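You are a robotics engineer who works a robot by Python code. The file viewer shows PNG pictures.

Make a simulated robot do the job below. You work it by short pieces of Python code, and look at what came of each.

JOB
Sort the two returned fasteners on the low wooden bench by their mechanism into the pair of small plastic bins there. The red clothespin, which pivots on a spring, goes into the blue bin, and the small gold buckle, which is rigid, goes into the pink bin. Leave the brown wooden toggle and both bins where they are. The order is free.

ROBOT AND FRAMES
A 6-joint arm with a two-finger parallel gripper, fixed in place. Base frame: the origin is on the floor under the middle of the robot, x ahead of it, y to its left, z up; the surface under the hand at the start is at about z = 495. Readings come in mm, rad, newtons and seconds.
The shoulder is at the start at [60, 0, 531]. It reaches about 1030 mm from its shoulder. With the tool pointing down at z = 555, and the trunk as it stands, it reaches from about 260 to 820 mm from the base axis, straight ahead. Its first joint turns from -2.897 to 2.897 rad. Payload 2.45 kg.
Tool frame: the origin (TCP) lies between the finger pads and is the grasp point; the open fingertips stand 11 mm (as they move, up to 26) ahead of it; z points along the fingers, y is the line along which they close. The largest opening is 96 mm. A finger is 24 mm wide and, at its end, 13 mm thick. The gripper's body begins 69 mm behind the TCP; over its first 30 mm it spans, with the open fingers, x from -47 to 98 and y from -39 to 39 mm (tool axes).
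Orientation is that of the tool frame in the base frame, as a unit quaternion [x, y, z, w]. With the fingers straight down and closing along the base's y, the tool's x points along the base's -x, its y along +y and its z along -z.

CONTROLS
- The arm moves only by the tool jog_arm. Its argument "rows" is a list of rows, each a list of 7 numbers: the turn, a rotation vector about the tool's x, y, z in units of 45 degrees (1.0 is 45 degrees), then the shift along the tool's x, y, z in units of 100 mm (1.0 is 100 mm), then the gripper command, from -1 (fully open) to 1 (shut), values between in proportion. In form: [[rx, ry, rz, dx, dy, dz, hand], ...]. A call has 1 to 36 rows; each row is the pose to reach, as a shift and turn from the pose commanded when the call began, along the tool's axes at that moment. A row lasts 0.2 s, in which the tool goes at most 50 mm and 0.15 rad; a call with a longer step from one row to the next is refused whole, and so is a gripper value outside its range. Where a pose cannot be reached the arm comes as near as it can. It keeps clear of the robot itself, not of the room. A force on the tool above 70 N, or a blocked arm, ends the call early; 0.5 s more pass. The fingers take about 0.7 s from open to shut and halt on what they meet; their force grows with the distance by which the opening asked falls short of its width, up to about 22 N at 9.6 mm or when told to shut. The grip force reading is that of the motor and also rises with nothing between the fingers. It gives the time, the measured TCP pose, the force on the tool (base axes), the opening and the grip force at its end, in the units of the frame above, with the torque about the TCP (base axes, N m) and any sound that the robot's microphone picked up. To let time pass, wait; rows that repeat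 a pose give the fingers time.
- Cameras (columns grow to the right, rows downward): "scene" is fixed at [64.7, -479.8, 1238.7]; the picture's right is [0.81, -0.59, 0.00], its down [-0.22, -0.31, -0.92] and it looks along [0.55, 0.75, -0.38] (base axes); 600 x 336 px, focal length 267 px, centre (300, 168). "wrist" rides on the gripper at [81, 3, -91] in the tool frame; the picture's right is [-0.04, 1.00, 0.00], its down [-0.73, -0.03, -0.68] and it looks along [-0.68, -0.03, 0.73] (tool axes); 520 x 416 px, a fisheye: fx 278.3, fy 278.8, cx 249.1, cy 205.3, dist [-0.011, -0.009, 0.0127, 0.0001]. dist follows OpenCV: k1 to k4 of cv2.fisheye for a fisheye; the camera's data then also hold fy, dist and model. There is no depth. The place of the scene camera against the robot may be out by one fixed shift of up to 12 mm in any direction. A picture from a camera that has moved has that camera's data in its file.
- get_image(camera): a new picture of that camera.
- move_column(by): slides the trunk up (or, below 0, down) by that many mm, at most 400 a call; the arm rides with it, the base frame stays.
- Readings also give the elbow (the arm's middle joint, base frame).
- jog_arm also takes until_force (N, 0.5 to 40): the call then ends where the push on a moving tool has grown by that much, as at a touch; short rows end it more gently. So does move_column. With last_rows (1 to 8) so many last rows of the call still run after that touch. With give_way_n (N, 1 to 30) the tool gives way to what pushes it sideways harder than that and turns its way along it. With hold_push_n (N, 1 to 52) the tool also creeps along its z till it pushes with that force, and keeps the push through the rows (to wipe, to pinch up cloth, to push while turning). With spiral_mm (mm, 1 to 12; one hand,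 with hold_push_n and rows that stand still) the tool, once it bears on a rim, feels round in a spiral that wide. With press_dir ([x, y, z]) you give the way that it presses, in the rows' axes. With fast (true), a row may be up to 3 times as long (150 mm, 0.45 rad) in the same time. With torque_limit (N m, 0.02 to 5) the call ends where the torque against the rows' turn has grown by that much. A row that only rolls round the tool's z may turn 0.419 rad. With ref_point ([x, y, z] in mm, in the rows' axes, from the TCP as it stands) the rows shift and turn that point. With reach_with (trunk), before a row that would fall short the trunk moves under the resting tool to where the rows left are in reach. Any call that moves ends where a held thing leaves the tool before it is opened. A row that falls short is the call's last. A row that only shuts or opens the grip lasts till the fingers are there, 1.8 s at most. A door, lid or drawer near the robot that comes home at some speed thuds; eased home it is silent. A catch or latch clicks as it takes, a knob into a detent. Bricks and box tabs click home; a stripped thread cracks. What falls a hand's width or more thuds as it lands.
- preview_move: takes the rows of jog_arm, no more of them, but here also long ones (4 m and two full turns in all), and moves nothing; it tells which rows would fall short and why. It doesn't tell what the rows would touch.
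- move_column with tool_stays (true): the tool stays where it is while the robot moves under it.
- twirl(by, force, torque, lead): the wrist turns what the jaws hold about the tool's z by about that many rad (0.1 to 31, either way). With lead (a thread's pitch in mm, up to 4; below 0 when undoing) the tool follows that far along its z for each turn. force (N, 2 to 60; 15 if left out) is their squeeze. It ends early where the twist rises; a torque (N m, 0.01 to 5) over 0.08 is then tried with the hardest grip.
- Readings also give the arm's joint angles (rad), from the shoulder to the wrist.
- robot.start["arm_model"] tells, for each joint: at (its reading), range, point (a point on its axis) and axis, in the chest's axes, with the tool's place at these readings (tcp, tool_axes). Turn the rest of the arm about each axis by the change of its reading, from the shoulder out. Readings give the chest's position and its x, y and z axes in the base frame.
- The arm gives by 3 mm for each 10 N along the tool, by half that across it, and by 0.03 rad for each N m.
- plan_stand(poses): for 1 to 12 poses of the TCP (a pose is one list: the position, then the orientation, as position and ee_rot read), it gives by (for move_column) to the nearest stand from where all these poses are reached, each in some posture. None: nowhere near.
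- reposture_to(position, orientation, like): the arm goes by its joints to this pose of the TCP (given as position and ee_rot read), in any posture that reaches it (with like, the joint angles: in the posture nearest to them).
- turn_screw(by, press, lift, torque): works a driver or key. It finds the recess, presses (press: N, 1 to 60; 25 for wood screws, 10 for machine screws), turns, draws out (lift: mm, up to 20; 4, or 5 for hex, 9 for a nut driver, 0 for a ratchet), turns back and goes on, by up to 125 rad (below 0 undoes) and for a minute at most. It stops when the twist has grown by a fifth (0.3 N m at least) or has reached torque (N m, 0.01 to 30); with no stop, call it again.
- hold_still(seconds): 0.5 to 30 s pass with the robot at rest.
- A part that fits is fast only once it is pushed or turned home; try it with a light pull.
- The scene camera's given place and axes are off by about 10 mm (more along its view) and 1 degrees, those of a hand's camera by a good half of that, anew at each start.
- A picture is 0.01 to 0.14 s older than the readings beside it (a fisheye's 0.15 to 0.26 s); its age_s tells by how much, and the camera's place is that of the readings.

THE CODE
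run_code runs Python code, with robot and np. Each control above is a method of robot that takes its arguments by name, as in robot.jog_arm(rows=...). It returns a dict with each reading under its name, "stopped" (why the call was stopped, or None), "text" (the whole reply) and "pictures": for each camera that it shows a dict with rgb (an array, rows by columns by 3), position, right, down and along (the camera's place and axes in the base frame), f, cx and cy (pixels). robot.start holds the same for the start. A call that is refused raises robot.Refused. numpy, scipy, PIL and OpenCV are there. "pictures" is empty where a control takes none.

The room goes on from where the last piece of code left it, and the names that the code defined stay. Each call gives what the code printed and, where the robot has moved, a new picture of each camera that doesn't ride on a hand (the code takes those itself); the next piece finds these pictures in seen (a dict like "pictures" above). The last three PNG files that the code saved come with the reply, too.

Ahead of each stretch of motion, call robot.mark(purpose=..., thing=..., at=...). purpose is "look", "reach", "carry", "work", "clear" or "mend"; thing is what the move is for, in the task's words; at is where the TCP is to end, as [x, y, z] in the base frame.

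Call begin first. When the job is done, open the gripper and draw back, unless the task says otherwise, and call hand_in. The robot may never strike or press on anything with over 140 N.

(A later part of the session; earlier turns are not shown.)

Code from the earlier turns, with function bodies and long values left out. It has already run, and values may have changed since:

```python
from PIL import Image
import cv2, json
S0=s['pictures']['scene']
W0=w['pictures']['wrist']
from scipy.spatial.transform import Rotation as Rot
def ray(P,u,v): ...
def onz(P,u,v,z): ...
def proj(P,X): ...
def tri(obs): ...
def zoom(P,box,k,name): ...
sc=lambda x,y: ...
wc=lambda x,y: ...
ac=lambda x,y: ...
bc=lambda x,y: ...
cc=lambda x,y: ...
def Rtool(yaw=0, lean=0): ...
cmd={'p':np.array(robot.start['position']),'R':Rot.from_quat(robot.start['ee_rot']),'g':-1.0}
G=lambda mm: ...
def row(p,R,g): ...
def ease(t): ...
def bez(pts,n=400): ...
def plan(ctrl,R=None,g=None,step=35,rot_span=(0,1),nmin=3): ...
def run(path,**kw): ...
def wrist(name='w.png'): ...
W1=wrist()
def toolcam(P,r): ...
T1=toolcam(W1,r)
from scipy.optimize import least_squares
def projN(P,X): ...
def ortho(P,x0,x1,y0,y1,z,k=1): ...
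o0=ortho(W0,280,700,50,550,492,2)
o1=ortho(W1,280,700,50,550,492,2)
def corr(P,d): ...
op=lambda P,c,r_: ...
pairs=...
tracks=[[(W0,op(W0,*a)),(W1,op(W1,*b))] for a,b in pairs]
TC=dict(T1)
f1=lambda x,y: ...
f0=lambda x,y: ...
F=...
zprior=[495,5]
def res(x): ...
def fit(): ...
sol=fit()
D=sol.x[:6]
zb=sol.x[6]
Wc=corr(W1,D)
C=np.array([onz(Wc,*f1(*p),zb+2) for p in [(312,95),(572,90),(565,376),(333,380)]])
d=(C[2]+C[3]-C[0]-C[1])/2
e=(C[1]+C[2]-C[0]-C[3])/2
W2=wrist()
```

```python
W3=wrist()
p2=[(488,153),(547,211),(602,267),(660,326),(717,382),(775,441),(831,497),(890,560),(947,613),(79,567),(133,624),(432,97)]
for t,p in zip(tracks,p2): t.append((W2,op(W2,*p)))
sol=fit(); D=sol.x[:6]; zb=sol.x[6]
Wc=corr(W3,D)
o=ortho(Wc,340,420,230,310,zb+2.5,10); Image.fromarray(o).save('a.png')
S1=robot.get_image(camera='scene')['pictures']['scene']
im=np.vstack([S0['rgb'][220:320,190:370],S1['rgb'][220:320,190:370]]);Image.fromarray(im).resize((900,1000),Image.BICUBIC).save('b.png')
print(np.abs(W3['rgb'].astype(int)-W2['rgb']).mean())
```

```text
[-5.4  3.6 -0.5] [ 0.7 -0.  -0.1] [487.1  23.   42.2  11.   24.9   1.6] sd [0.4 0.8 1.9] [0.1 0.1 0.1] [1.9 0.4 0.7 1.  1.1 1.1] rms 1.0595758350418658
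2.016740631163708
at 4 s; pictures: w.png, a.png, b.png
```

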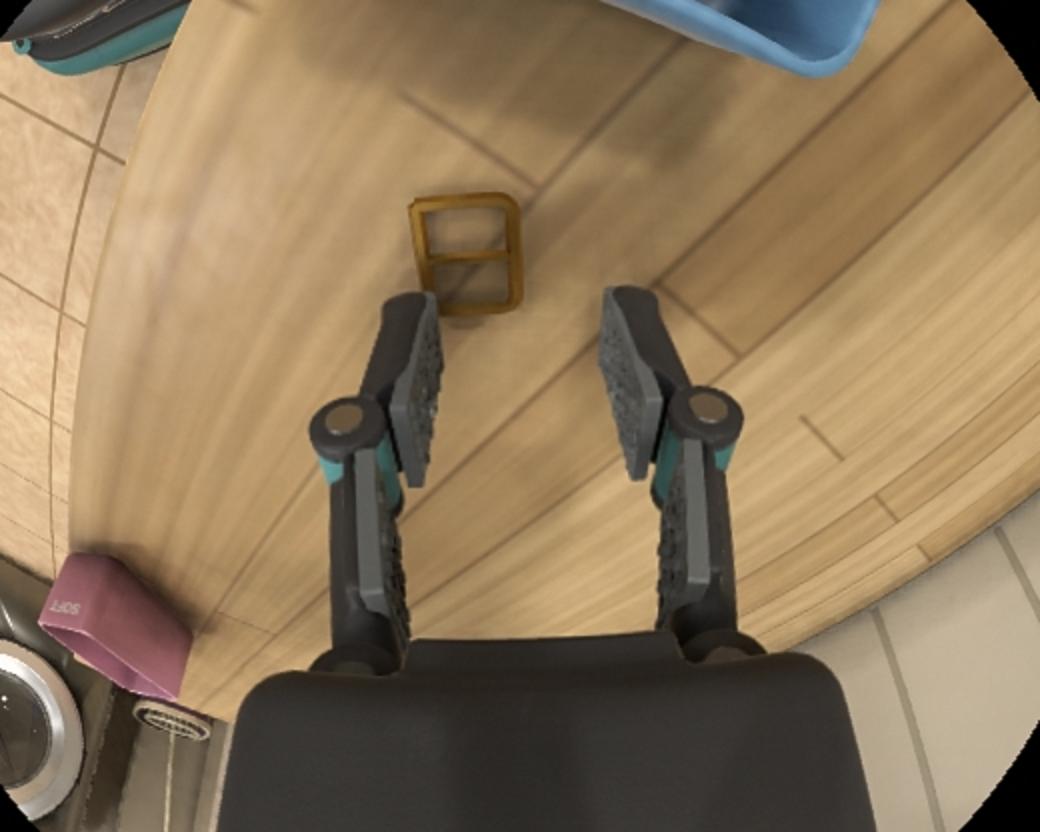

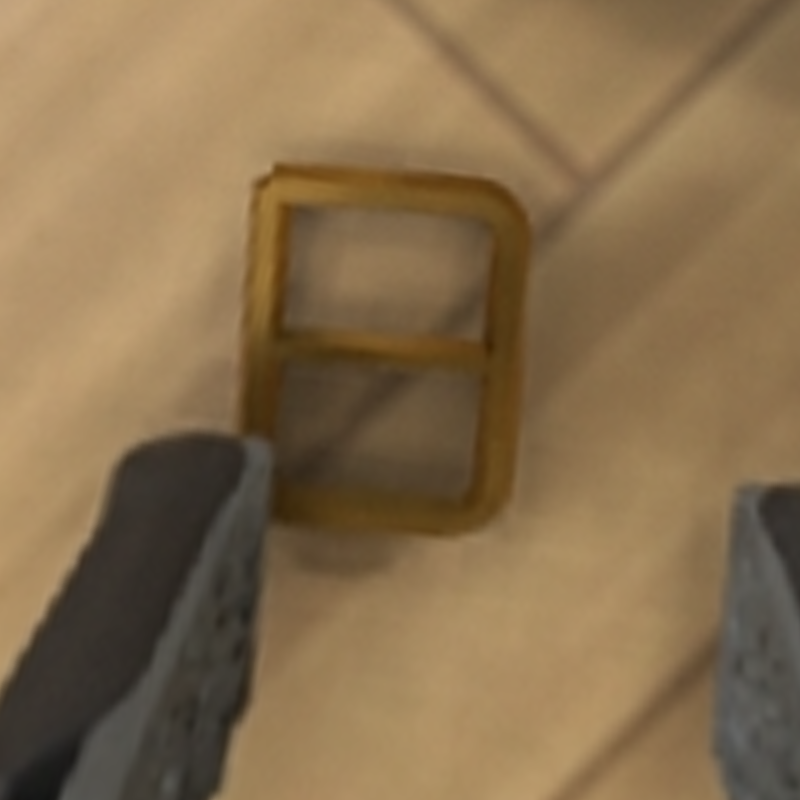

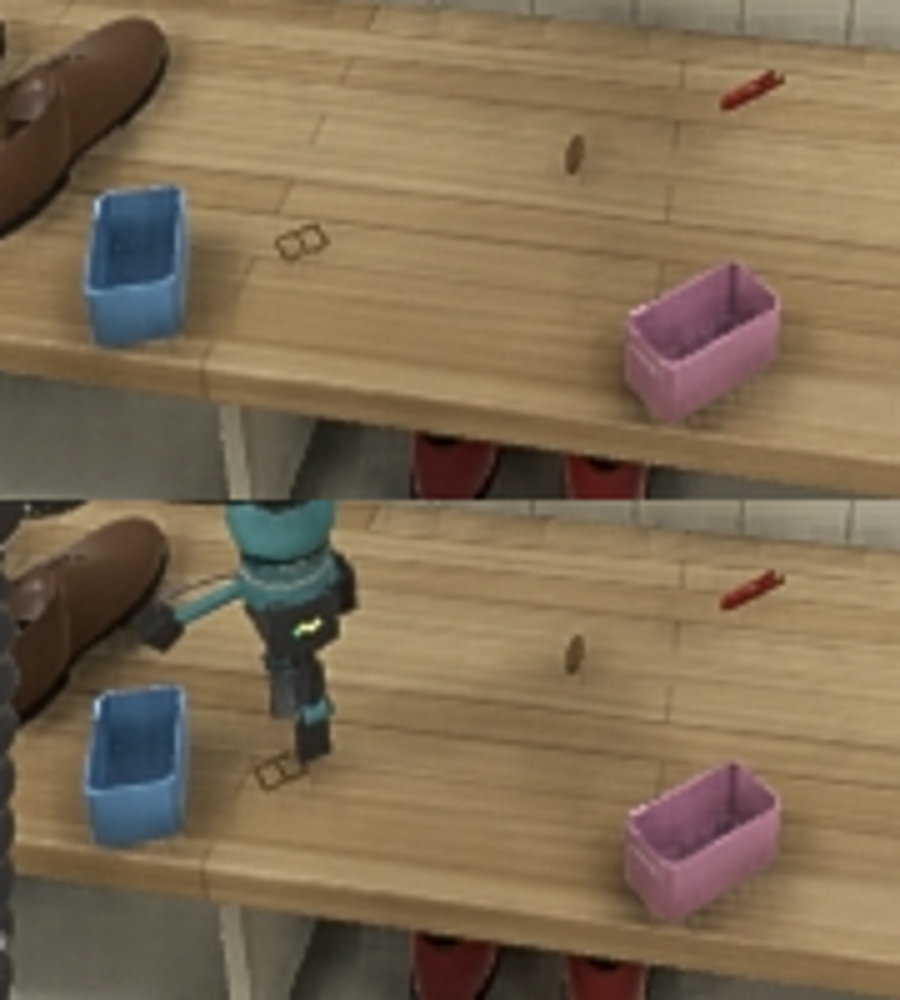

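```python
robot.mark(purpose='reach',thing='small gold buckle',at=[374,268.4,515])
path=plan([[374,269,528],[373.2,268.4,523]],Rtool(-5),G(42),step=9)
path+=[(np.array([373.2,268.4,z]),Rtool(-5),G(42)) for z in np.arange(521.6,508,-1.4)]
r=run(path,until_force=3)
W4=wrist(); zoom(W4,(170,85,350,255),6,'a.png')
```

```text
time: 5.8
position: [373.2, 268.1, 524.7]
ee_rot: [0.045, 0.999, 0.0, 0.002]
contact_force: [-0.3, 0.1, 1.2]
ft_torque: [-0.02, -0.01, -0.02]
opening: 41.4
gripper_force: 0.5
joint angles: [-0.71, 0.096, 0.0, 2.11, -0.003, 0.934, 0.803]
elbow: [123.0, 56.0, 941.2]
joints allow a turn about the tool's z of: [2.094, -3.665]
trunk travel left (down, up): [-66.0, 84.0]
chest position: [-0.4, -0.8, 532.4]
chest axes: [[1.0, 0.0, 0.0], [0.0, 1.0, -0.0002], [0.0, 0.0002, 1.0]]
stopped in row 5: the force on the tool changed by as much as was asked; the commanded pose now lies on the row's line, as far along as the tool got
at 6 s; pictures: scene, w.png, a.png
```

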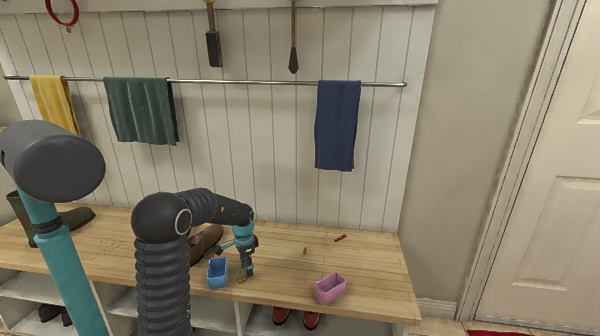

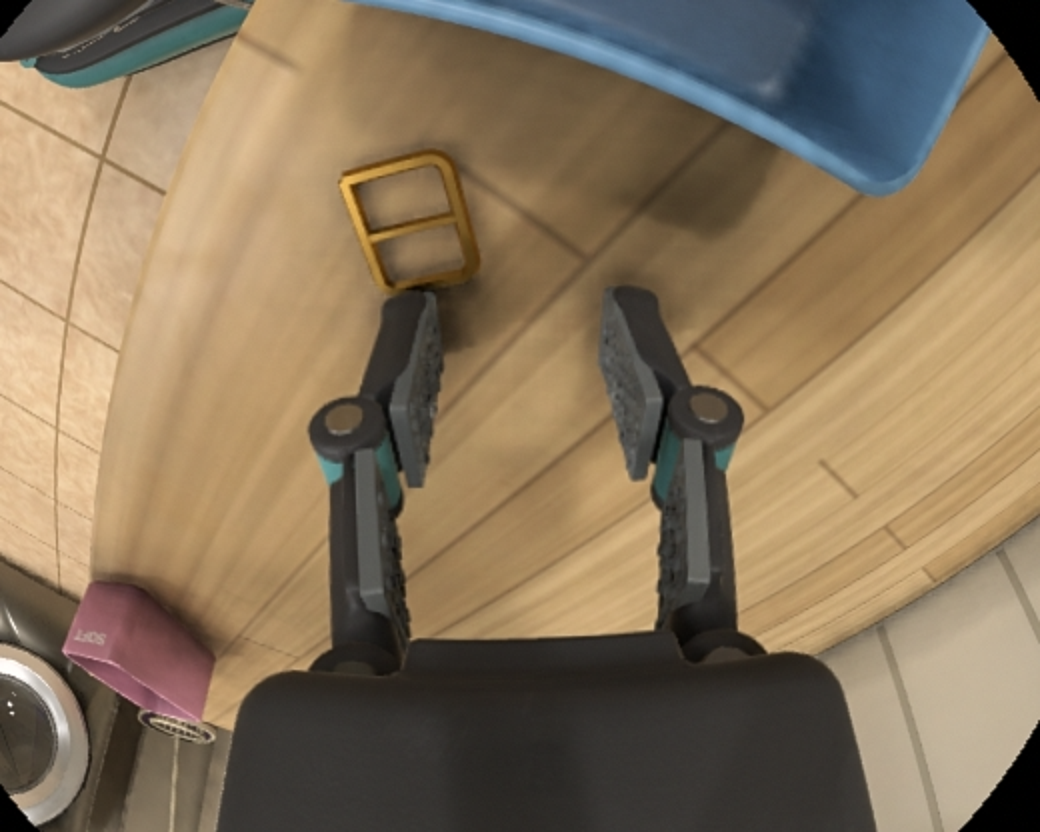

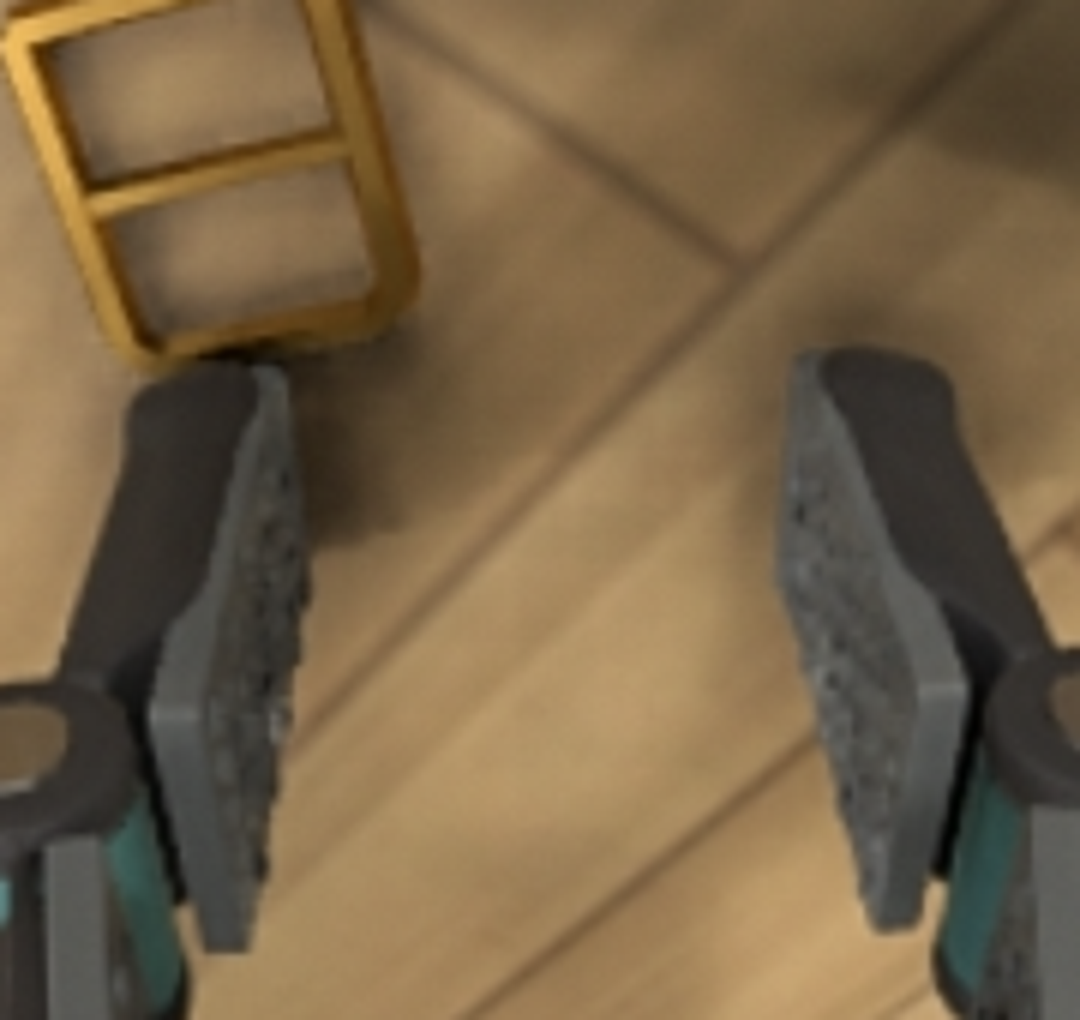

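```python
g=robot.get_image(camera='wrist'); print(g['text'])
Ws=[robot.get_image(camera='wrist')['pictures']['wrist'] for _ in range(4)]
W5=dict(Ws[0]); W5['rgb']=np.mean([w['rgb'] for w in Ws],0).astype(np.uint8)
zoom(W5,(160,65,260,195),9,'a.png')
for W in (W0,W1,W2,W4,W5): print(W['position'],W['along']*1000)
Image.fromarray(ortho(W5,280,700,50,550,492,2)).save('b.png')
Ss=[robot.get_image(camera='scene')['pictures']['scene'] for _ in range(4)]
S2=dict(Ss[0]); S2['rgb']=np.mean([w['rgb'] for w in Ss],0).astype(np.uint8)
zoom(S2,(200,225,280,300),12,'c.png')
```

```text
taken
[215.4 440.  909.7] [ 678.9  -26.6 -733.8]
[308.  298.  659.7] [ 677.2  -71.9 -732.3]
[309.6 290.6 619.2] [ 674.6  -90.2 -732.7]
[292.9 281.8 614.2] [ 674.8  -90.  -732.5]
[292.9 281.8 614.2] [ 674.8  -90.  -732.5]
at 6 s; pictures: a.png, b.png, c.png
```

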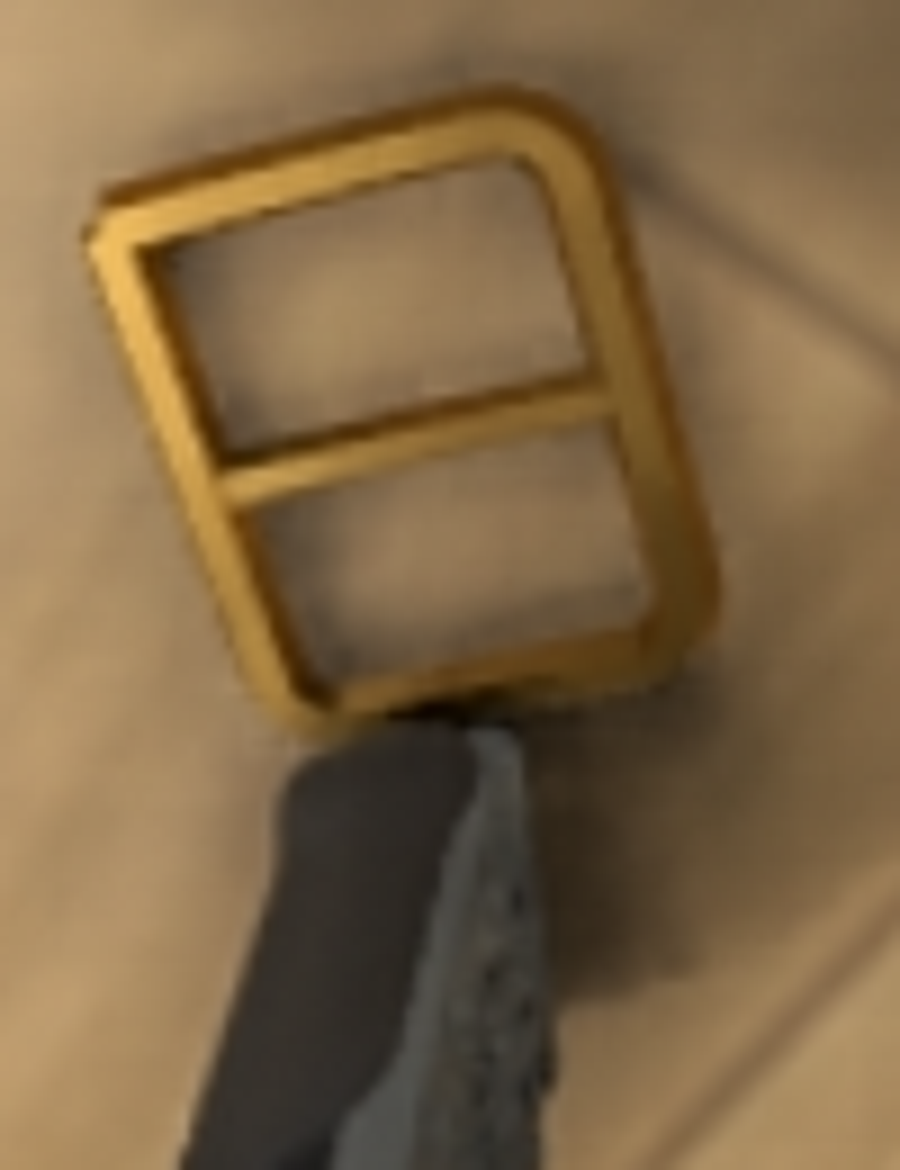

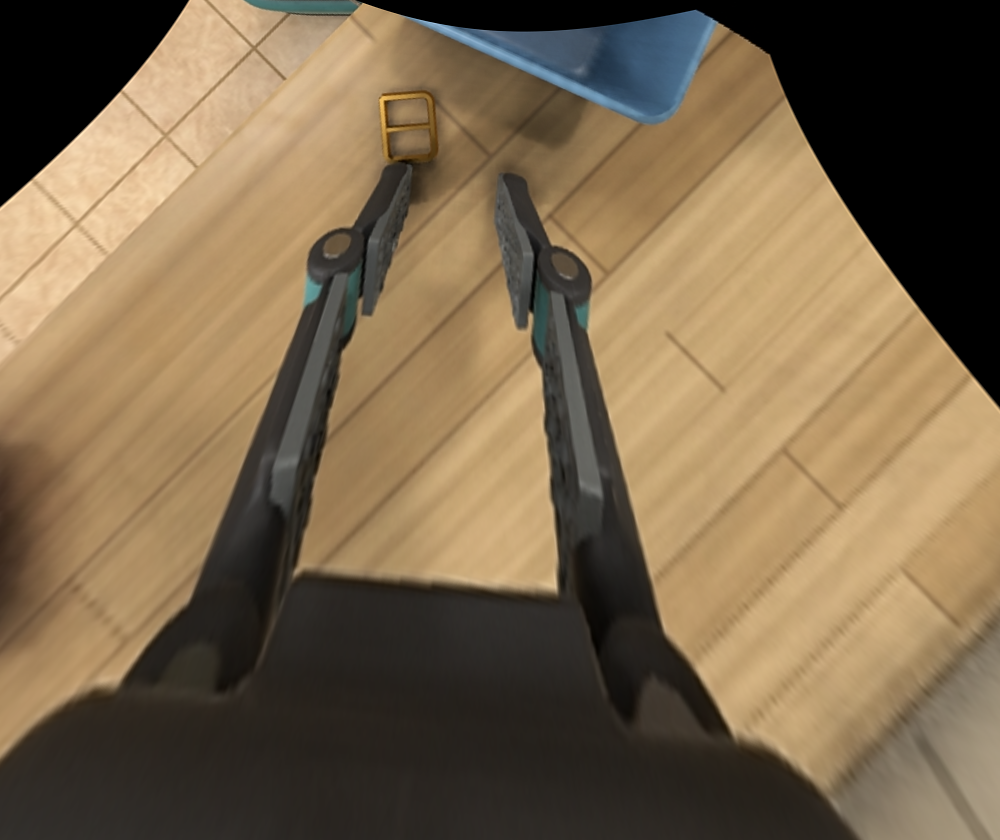

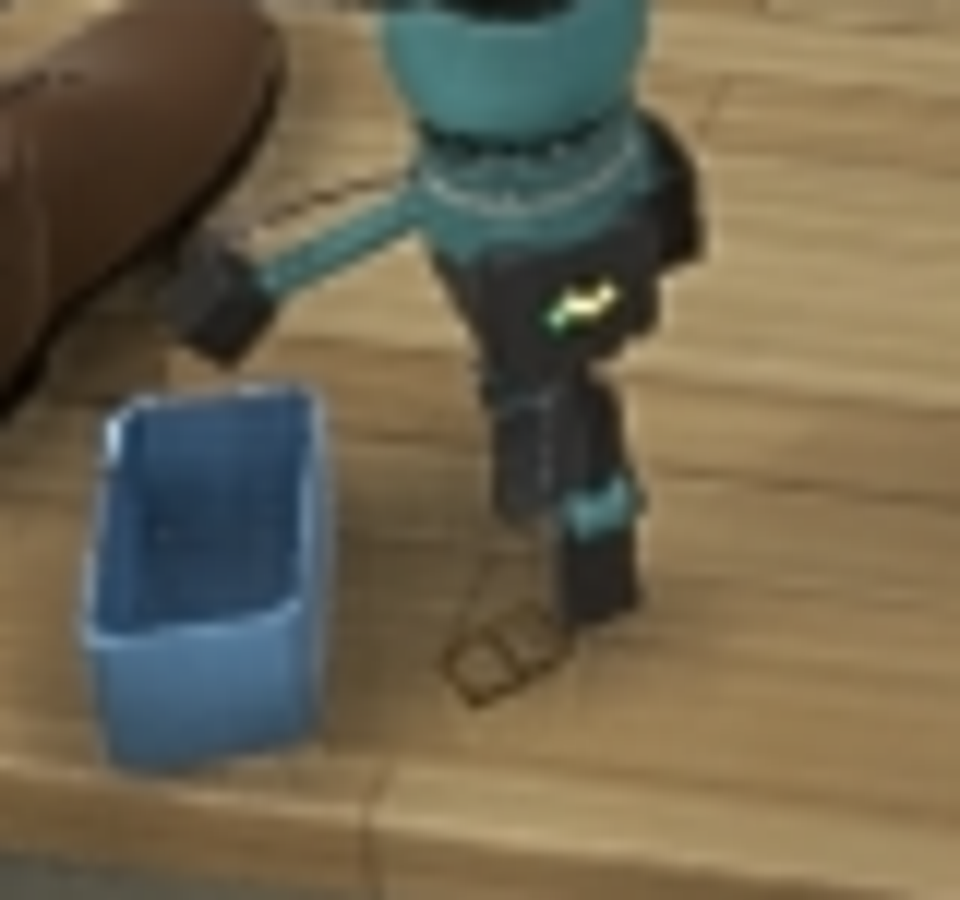

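```python
Wc=corr(W5,D); f5=lambda x,y:(160+x/9-.5,65+y/9-.5)
for z in (493,497,501):
    C=np.array([onz(Wc,*f5(*p),z) for p in [(105,228),(565,100),(700,645),(300,730)]])
    d=(C[2]+C[3]-C[0]-C[1])/2; e=(C[1]+C[2]-C[0]-C[3])/2
    print(z,C.mean(0),d,np.degrees(np.arctan2(d[1],d[0])),e,np.degrees(np.arctan2(e[1],e[0])))
C=np.array([onz(Wc,*f5(*p),497) for p in [(105,228),(565,100),(700,645),(300,730)]]); c=C.mean(0)
d=(C[2]+C[3]-C[0]-C[1])/2; yaw=np.degrees(np.arctan2(d[1],d[0]))
robot.mark(purpose='mend',thing='small gold buckle',at=[float(c[0]),float(c[1]),533])
r=run(plan([[373,268,542],[c[0]+5,c[1]+3,542],[c[0],c[1],533]],Rtool(yaw),G(42),step=16,rot_span=(0.15,1)))
W6=wrist(); Image.fromarray(ortho(corr(W6,D),300,380,210,290,497,10)).save('a.png')
```

```text
493 [344.  248.3 493. ] [32.   2.6  0. ] 4.5937394675408445 [-2.2 24.3  0. ] 95.15465049621493
497 [342.4 249.2 497. ] [31.   2.5  0. ] 4.593739467540858 [-2.1 23.5  0. ] 95.15465049621511
501 [340.8 250.1 501. ] [30.   2.4  0. ] 4.593739467540817 [-2.  22.7  0. ] 95.15465049621496
time: 7.2
position: [341.9, 250.1, 532.5]
ee_rot: [-0.04, 0.999, -0.003, 0.001]
contact_force: [-0.7, 0.4, -0.2]
ft_torque: [-0.01, -0.01, 0.01]
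opening: 41.4
gripper_force: 0.0
joint angles: [-0.73, 0.005, 0.0, 2.192, -0.007, 0.948, 0.654]
elbow: [89.5, 26.3, 946.7]
joints allow a turn about the tool's z of: [2.269, -3.665]
trunk travel left (down, up): [-66.0, 84.0]
chest position: [-0.4, -0.8, 532.5]
chest axes: [[1.0, 0.0, 0.0], [0.0, 1.0, -0.0002], [0.0, 0.0002, 1.0]]
at 7 s; pictures: scene, w.png, a.png
```

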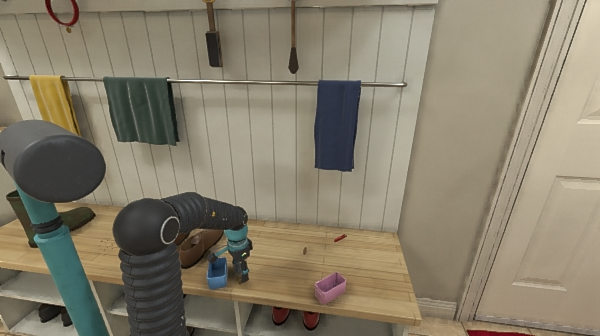

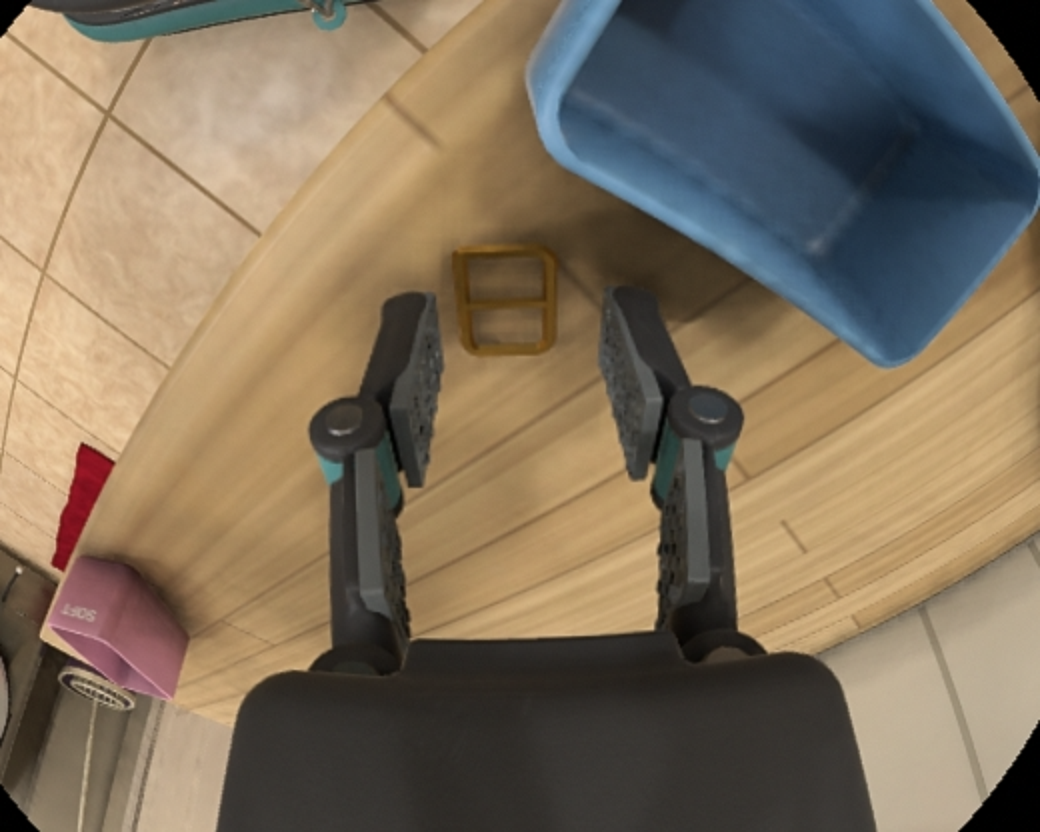

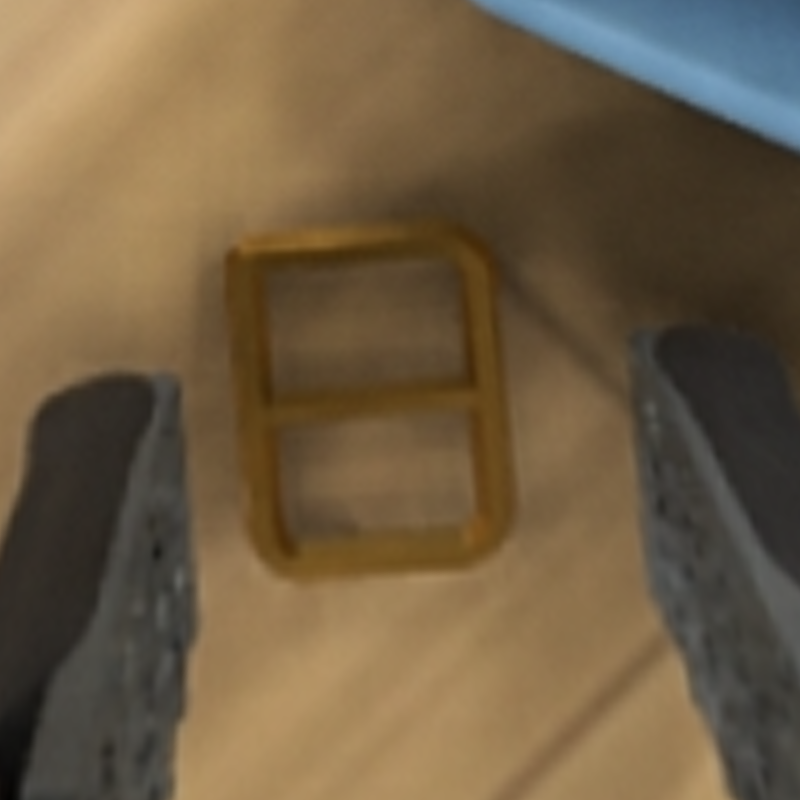

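```python
T=corr(TC,D)
for z in (32,36,40): print(onz(T,*wc(506.5,303),z))
b=onz(T,*wc(506.5,303),36)
tgt=cmd['p']+cmd['R'].apply([b[0],b[1],0]); print(tgt)
robot.mark(purpose='reach',thing='small gold buckle',at=[float(tgt[0]),float(tgt[1]),521])
zs=[530,527]+list(np.arange(525.5,511,-1.3))
path=[(np.array([tgt[0],tgt[1],z]),cmd['R'],G(42)) for z in zs]
r=run(path,until_force=4)
W7=wrist(); zoom(W7,(170,85,350,255),6,'a.png'); print(W7['position'])
```

```text
[ 3.8 -3.7 32. ]
[ 1.5 -3.7 36. ]
[-0.9 -3.8 40. ]
[341.2 245.4 533. ]
time: 9.6
position: [341.8, 245.9, 520.1]
ee_rot: [-0.037, 0.999, -0.003, 0.0]
contact_force: [0.3, -0.3, 0.7]
ft_torque: [0.02, -0.01, -0.03]
opening: 41.4
gripper_force: 0.0
joint angles: [-0.721, 0.014, 0.0, 2.22, -0.005, 0.911, 0.648]
elbow: [91.3, 29.9, 946.6]
joints allow a turn about the tool's z of: [2.269, -3.665]
trunk travel left (down, up): [-67.0, 83.0]
chest position: [-0.4, -0.8, 532.4]
chest axes: [[1.0, 0.0, 0.0], [0.0, 1.0, -0.0001], [0.0, 0.0001, 1.0]]
stopped in row 10: the force on the tool changed by as much as was asked; the commanded pose now lies on the row's line, as far along as the tool got
[258.  243.2 610.8]
at 10 s; pictures: scene, w.png, a.png
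```

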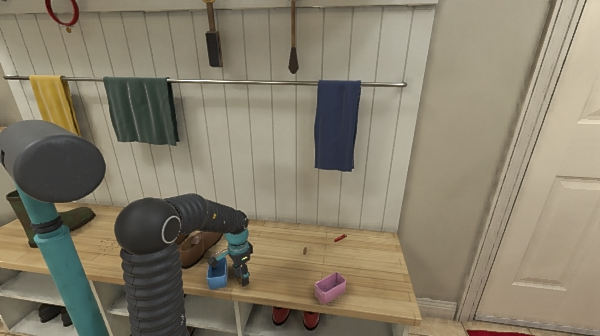

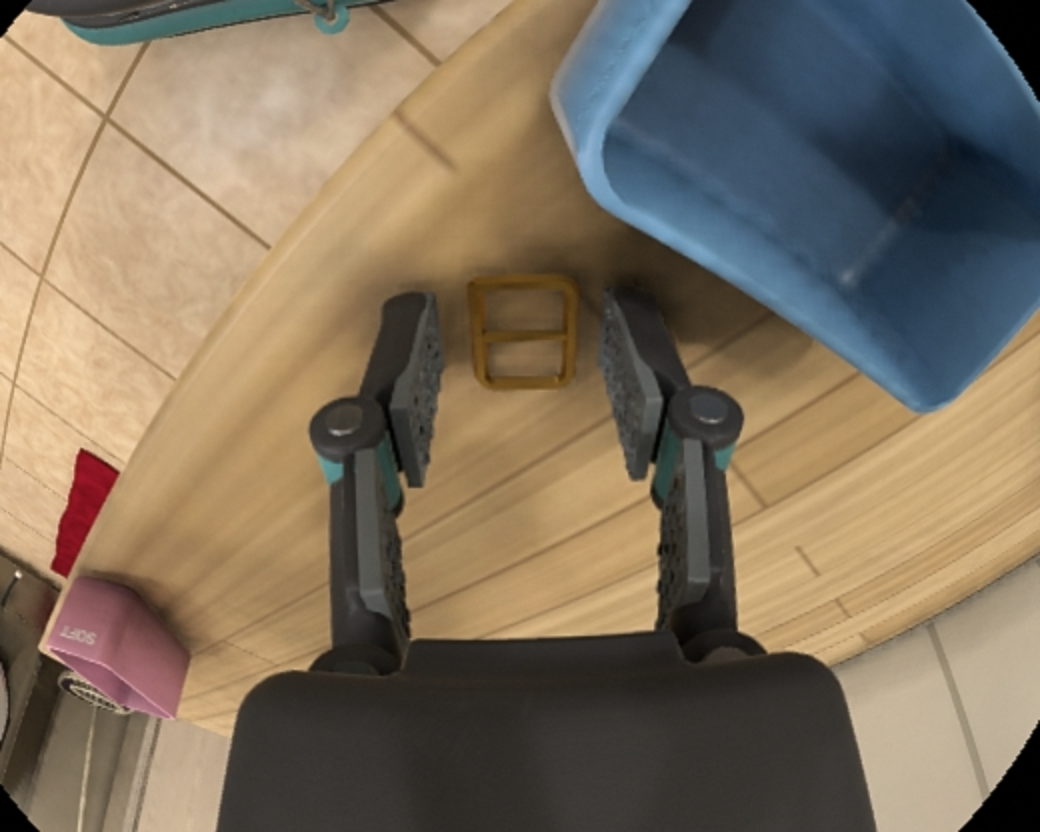

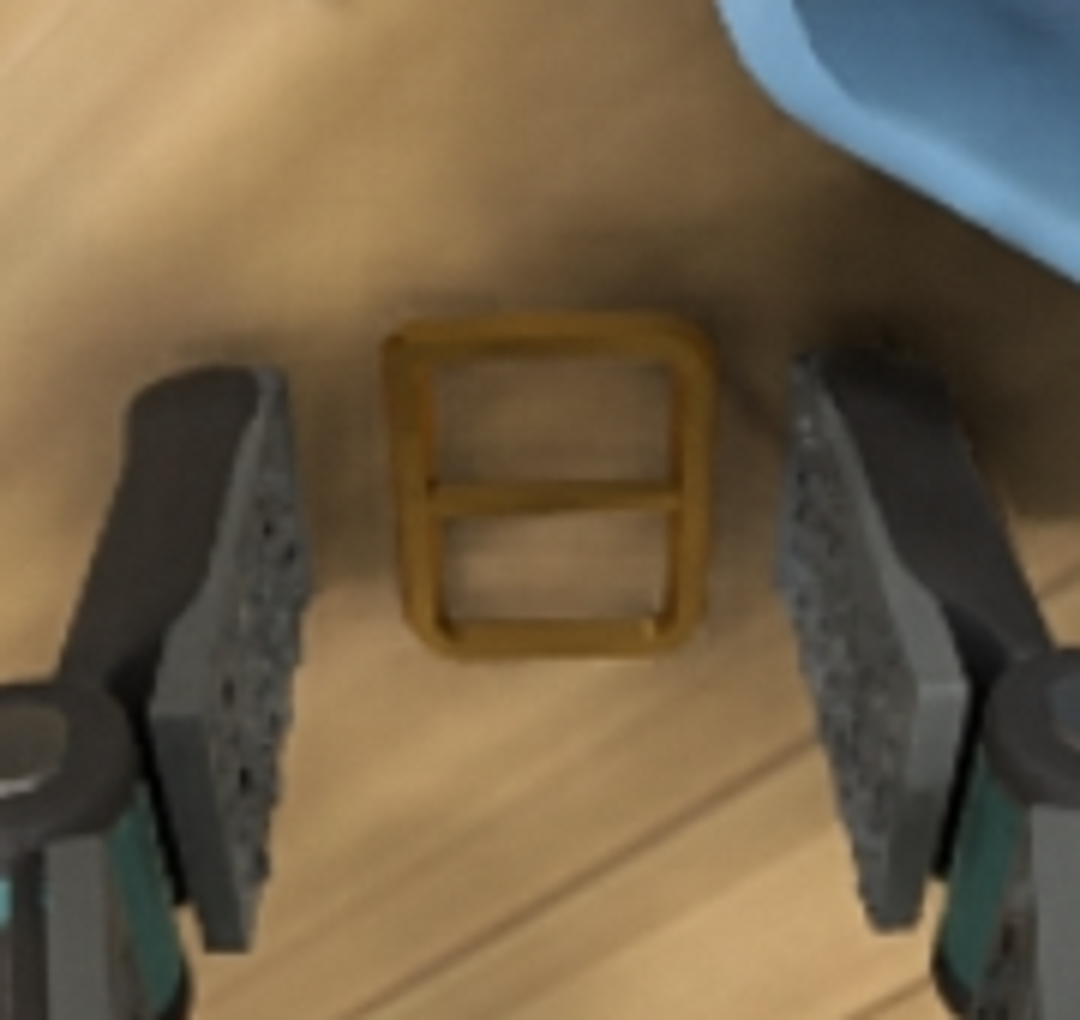

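```python
p=cmd['p']+[0,0,0.6]
r=run([(p,cmd['R'],G(33)),(p,cmd['R'],G(24)),(p,cmd['R'],G(15))])
W8=wrist(); zoom(W8,(170,85,350,255),6,'a.png')
im=[cv2.resize(W['rgb'][y:y+90,x:x+90],None,fx=6,fy=6,interpolation=cv2.INTER_CUBIC) for W,x,y in ((W0,25,160),(W1,15,240),(W7,15,280),(S2,285,246))]
Image.fromarray(np.vstack([np.hstack(im[:2]),np.hstack(im[2:])])).save('b.png')
```

```text
time: 11.1
position: [340.8, 245.1, 520.9]
ee_rot: [-0.038, 0.999, 0.0, 0.002]
contact_force: [0.4, 0.7, 1.2]
mean force: [0.33, -0.05, 0.61]
ft_torque: [0.02, 0.05, -0.02]
opening: 28.1
gripper_force: 21.2
joint angles: [-0.721, 0.009, 0.0, 2.222, -0.005, 0.906, 0.646]
elbow: [93.5, 27.0, 948.2]
joints allow a turn about the tool's z of: [2.269, -3.665]
trunk travel left (down, up): [-67.0, 83.0]
chest position: [-0.4, -0.8, 532.5]
chest axes: [[1.0, 0.0, 0.0], [0.0, 1.0, -0.0002], [0.0, 0.0002, 1.0]]
at 11 s; pictures: scene, w.png, a.png, b.png
```

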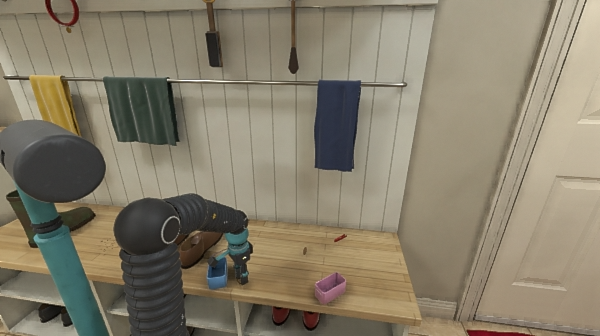

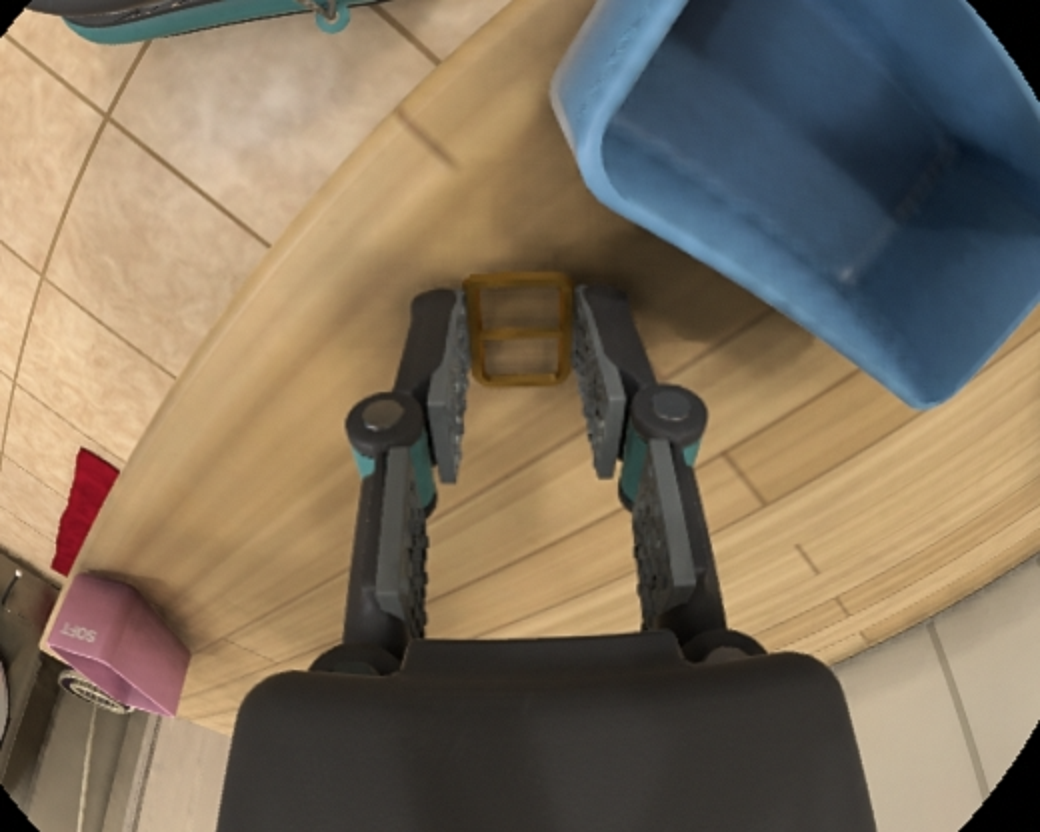

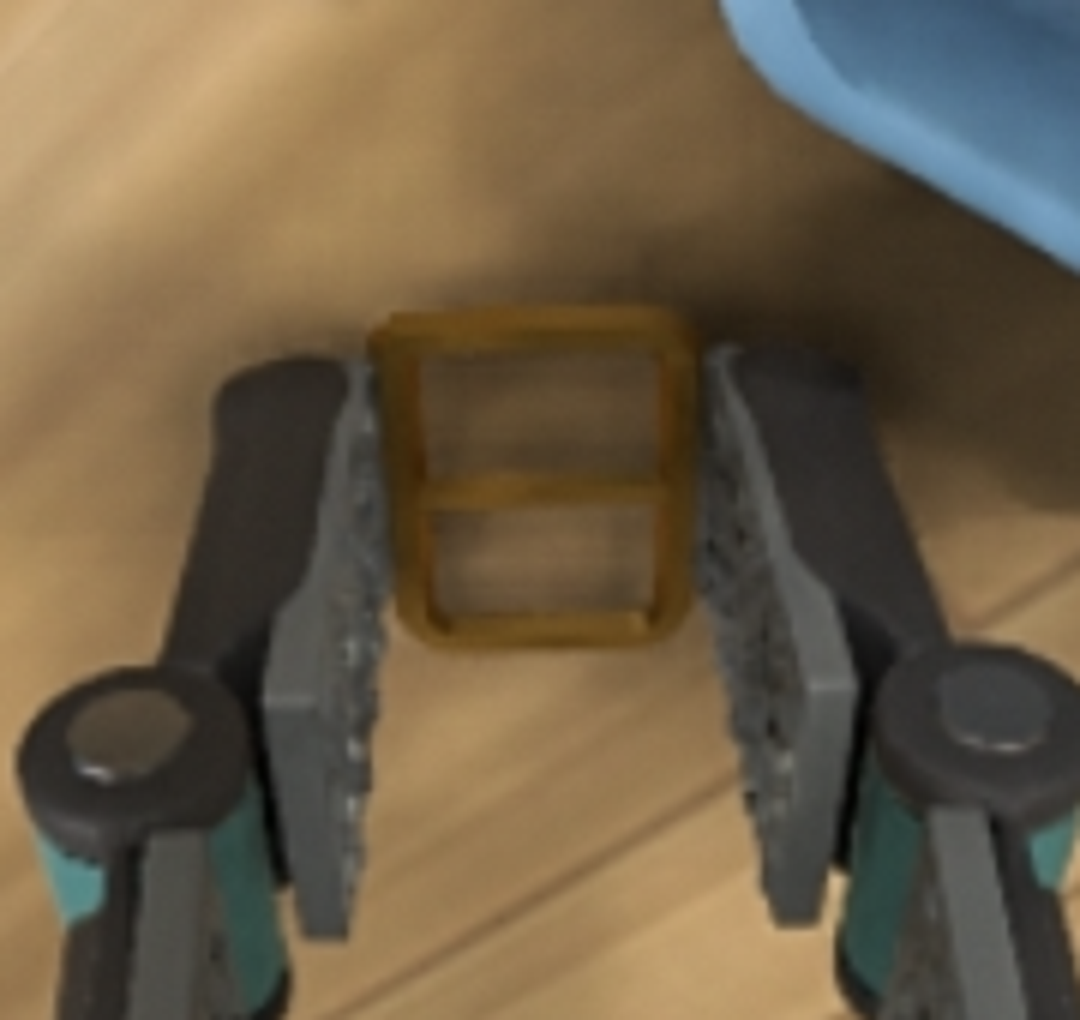

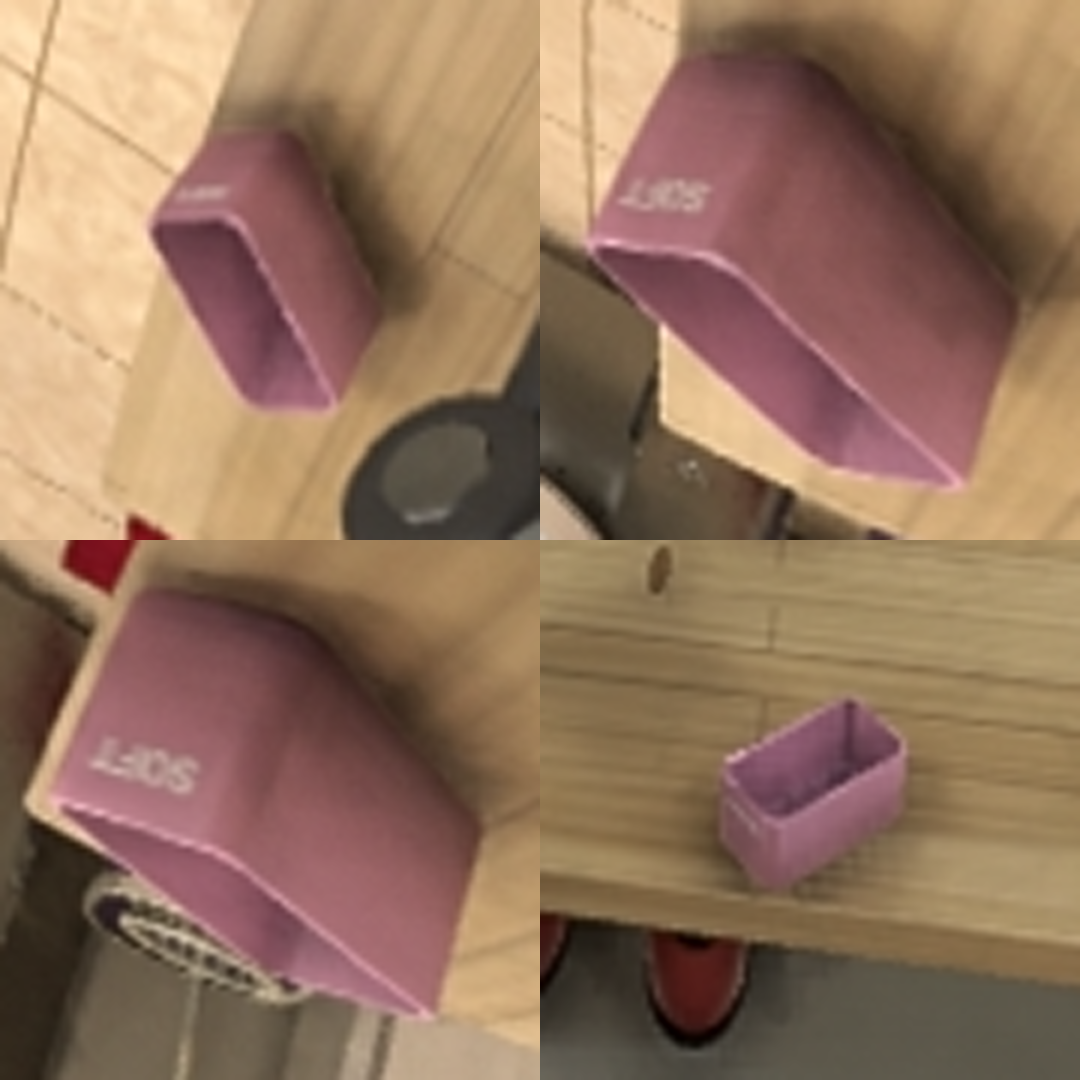

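```python
def px(x0,y0,ox,oy): return lambda x,y:(x0+(x-ox)/6-.5,y0+(y-oy)/6-.5)
a=px(25,160,0,0);b_=px(15,240,540,0);c_=px(15,280,0,540);s_=px(285,246,540,540)
obs=[(a(148,226),b_(583,240),c_(50,800),s_(775,826)),(a(238,214),b_(722,254),c_(222,850),s_(722,765)),(a(338,412),b_(966,490),c_(440,1020),s_(852,696)),(a(255,411),b_(828,470),c_(280,978),s_(909,745))]
K=[]
for o in obs:
    X=tri([(corr(W0,D),*o[0]),(corr(W1,D),*o[1]),(corr(W7,D),*o[2])]);X2=tri([(corr(W0,D),*o[0]),(corr(W1,D),*o[1]),(corr(W7,D),*o[2]),(S2,*o[3])]);print(X[0],np.array(X[1]),X2[0],np.array(X2[1]));K.append(X2[0])
K=np.array(K);print(K.mean(0),(K[2]+K[3]-K[0]-K[1])/2,(K[1]+K[2]-K[0]-K[3])/2)
T=corr(TC,D)
def onx(P,u,v,x):
    r_=ray(P,u,v);p=P['position'];return p+r_*(x-p[0])/r_[0]
print('knuckle',onx(T,*wc(346,425),12),onx(T,*wc(707,415),12),'tip',onx(T,*wc(412,302),10),onx(T,*wc(628,300),10),'mid',onx(T,*wc(394,390),10),onx(T,*wc(656,385),10))
for y in (88,-92): print(robot.preview_move(rows=[row([345,240,600],cmd['R'],0),row([555,15,600],Rtool(y),0),row([555,15,530],Rtool(y),0)])['text'])
```

```text
[511.7  -5.6 542.1] [1.2 1.6 1.4] [509.3  -5.  541.3] [3.4 1.1 2.5 6.2]
[509.7  41.7 542.1] [0.7 1.  1.5] [508.6  41.9 541.7] [1.5 1.  1.7 2.7]
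[607.7  37.4 541.5] [0.4 1.1 0.7] [604.9  38.5 541.4] [2.3 0.7 1.4 3.8]
[606.8  -6.8 542.2] [1.3 1.  1.3] [605.9  -7.3 541.1] [2.4 0.6 2.2 4.4]
[557.2  17.  541.4] [96.5 -2.8 -0.3] [-0.8 46.4  0.3]
knuckle [ 12.  -33.2 -21.8] [ 12.   32.9 -22. ] tip [ 10.  -26.9  24.1] [10.  26.1 22.1] mid [ 10.  -26.2  -9.9] [ 10.   25.8 -10.7]
every row is in reach
every row is in reach
at 11 s; pictures: scene
```

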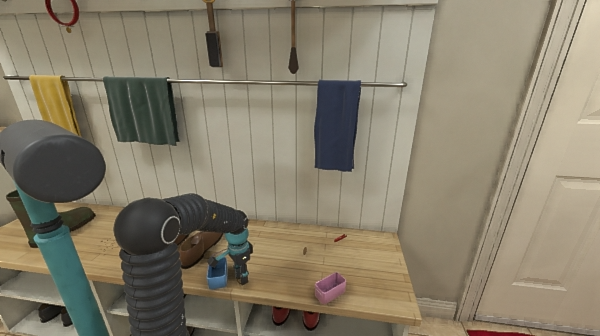

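```python
robot.mark(purpose='carry',thing='small gold buckle',at=[558.5,16.7,530])
p=cmd['p']
r=run(plan([[p[0],p[1],590],[p[0]+10,p[1]-10,630],[548,27,640],[558.5,16.7,582]],Rtool(88.3),step=36,rot_span=(0.06,1)))
W9=wrist(); print(W9['position'])
Image.fromarray(ortho(corr(W9,D),495,625,-30,65,542,8)).save('a.png')
```

```text
time: 15.3
position: [557.5, 15.1, 582.8]
ee_rot: [-0.697, 0.717, 0.0, 0.001]
contact_force: [0.3, 0.5, 0.1]
ft_torque: [-0.01, -0.01, 0.01]
opening: 28.1
gripper_force: 21.8
joint angles: [-0.031, 0.223, 0.0, 1.777, 0.0, 1.14, -1.513]
elbow: [190.5, 3.0, 929.3]
joints allow a turn about the tool's z of: [4.363, -1.396]
trunk travel left (down, up): [-67.0, 83.0]
chest position: [-0.4, -0.8, 532.5]
chest axes: [[1.0, 0.0, -0.0001], [0.0, 1.0, -0.0001], [0.0001, 0.0001, 1.0]]
[551.6 -65.  673.5]
at 15 s; pictures: scene, w.png, a.png
```

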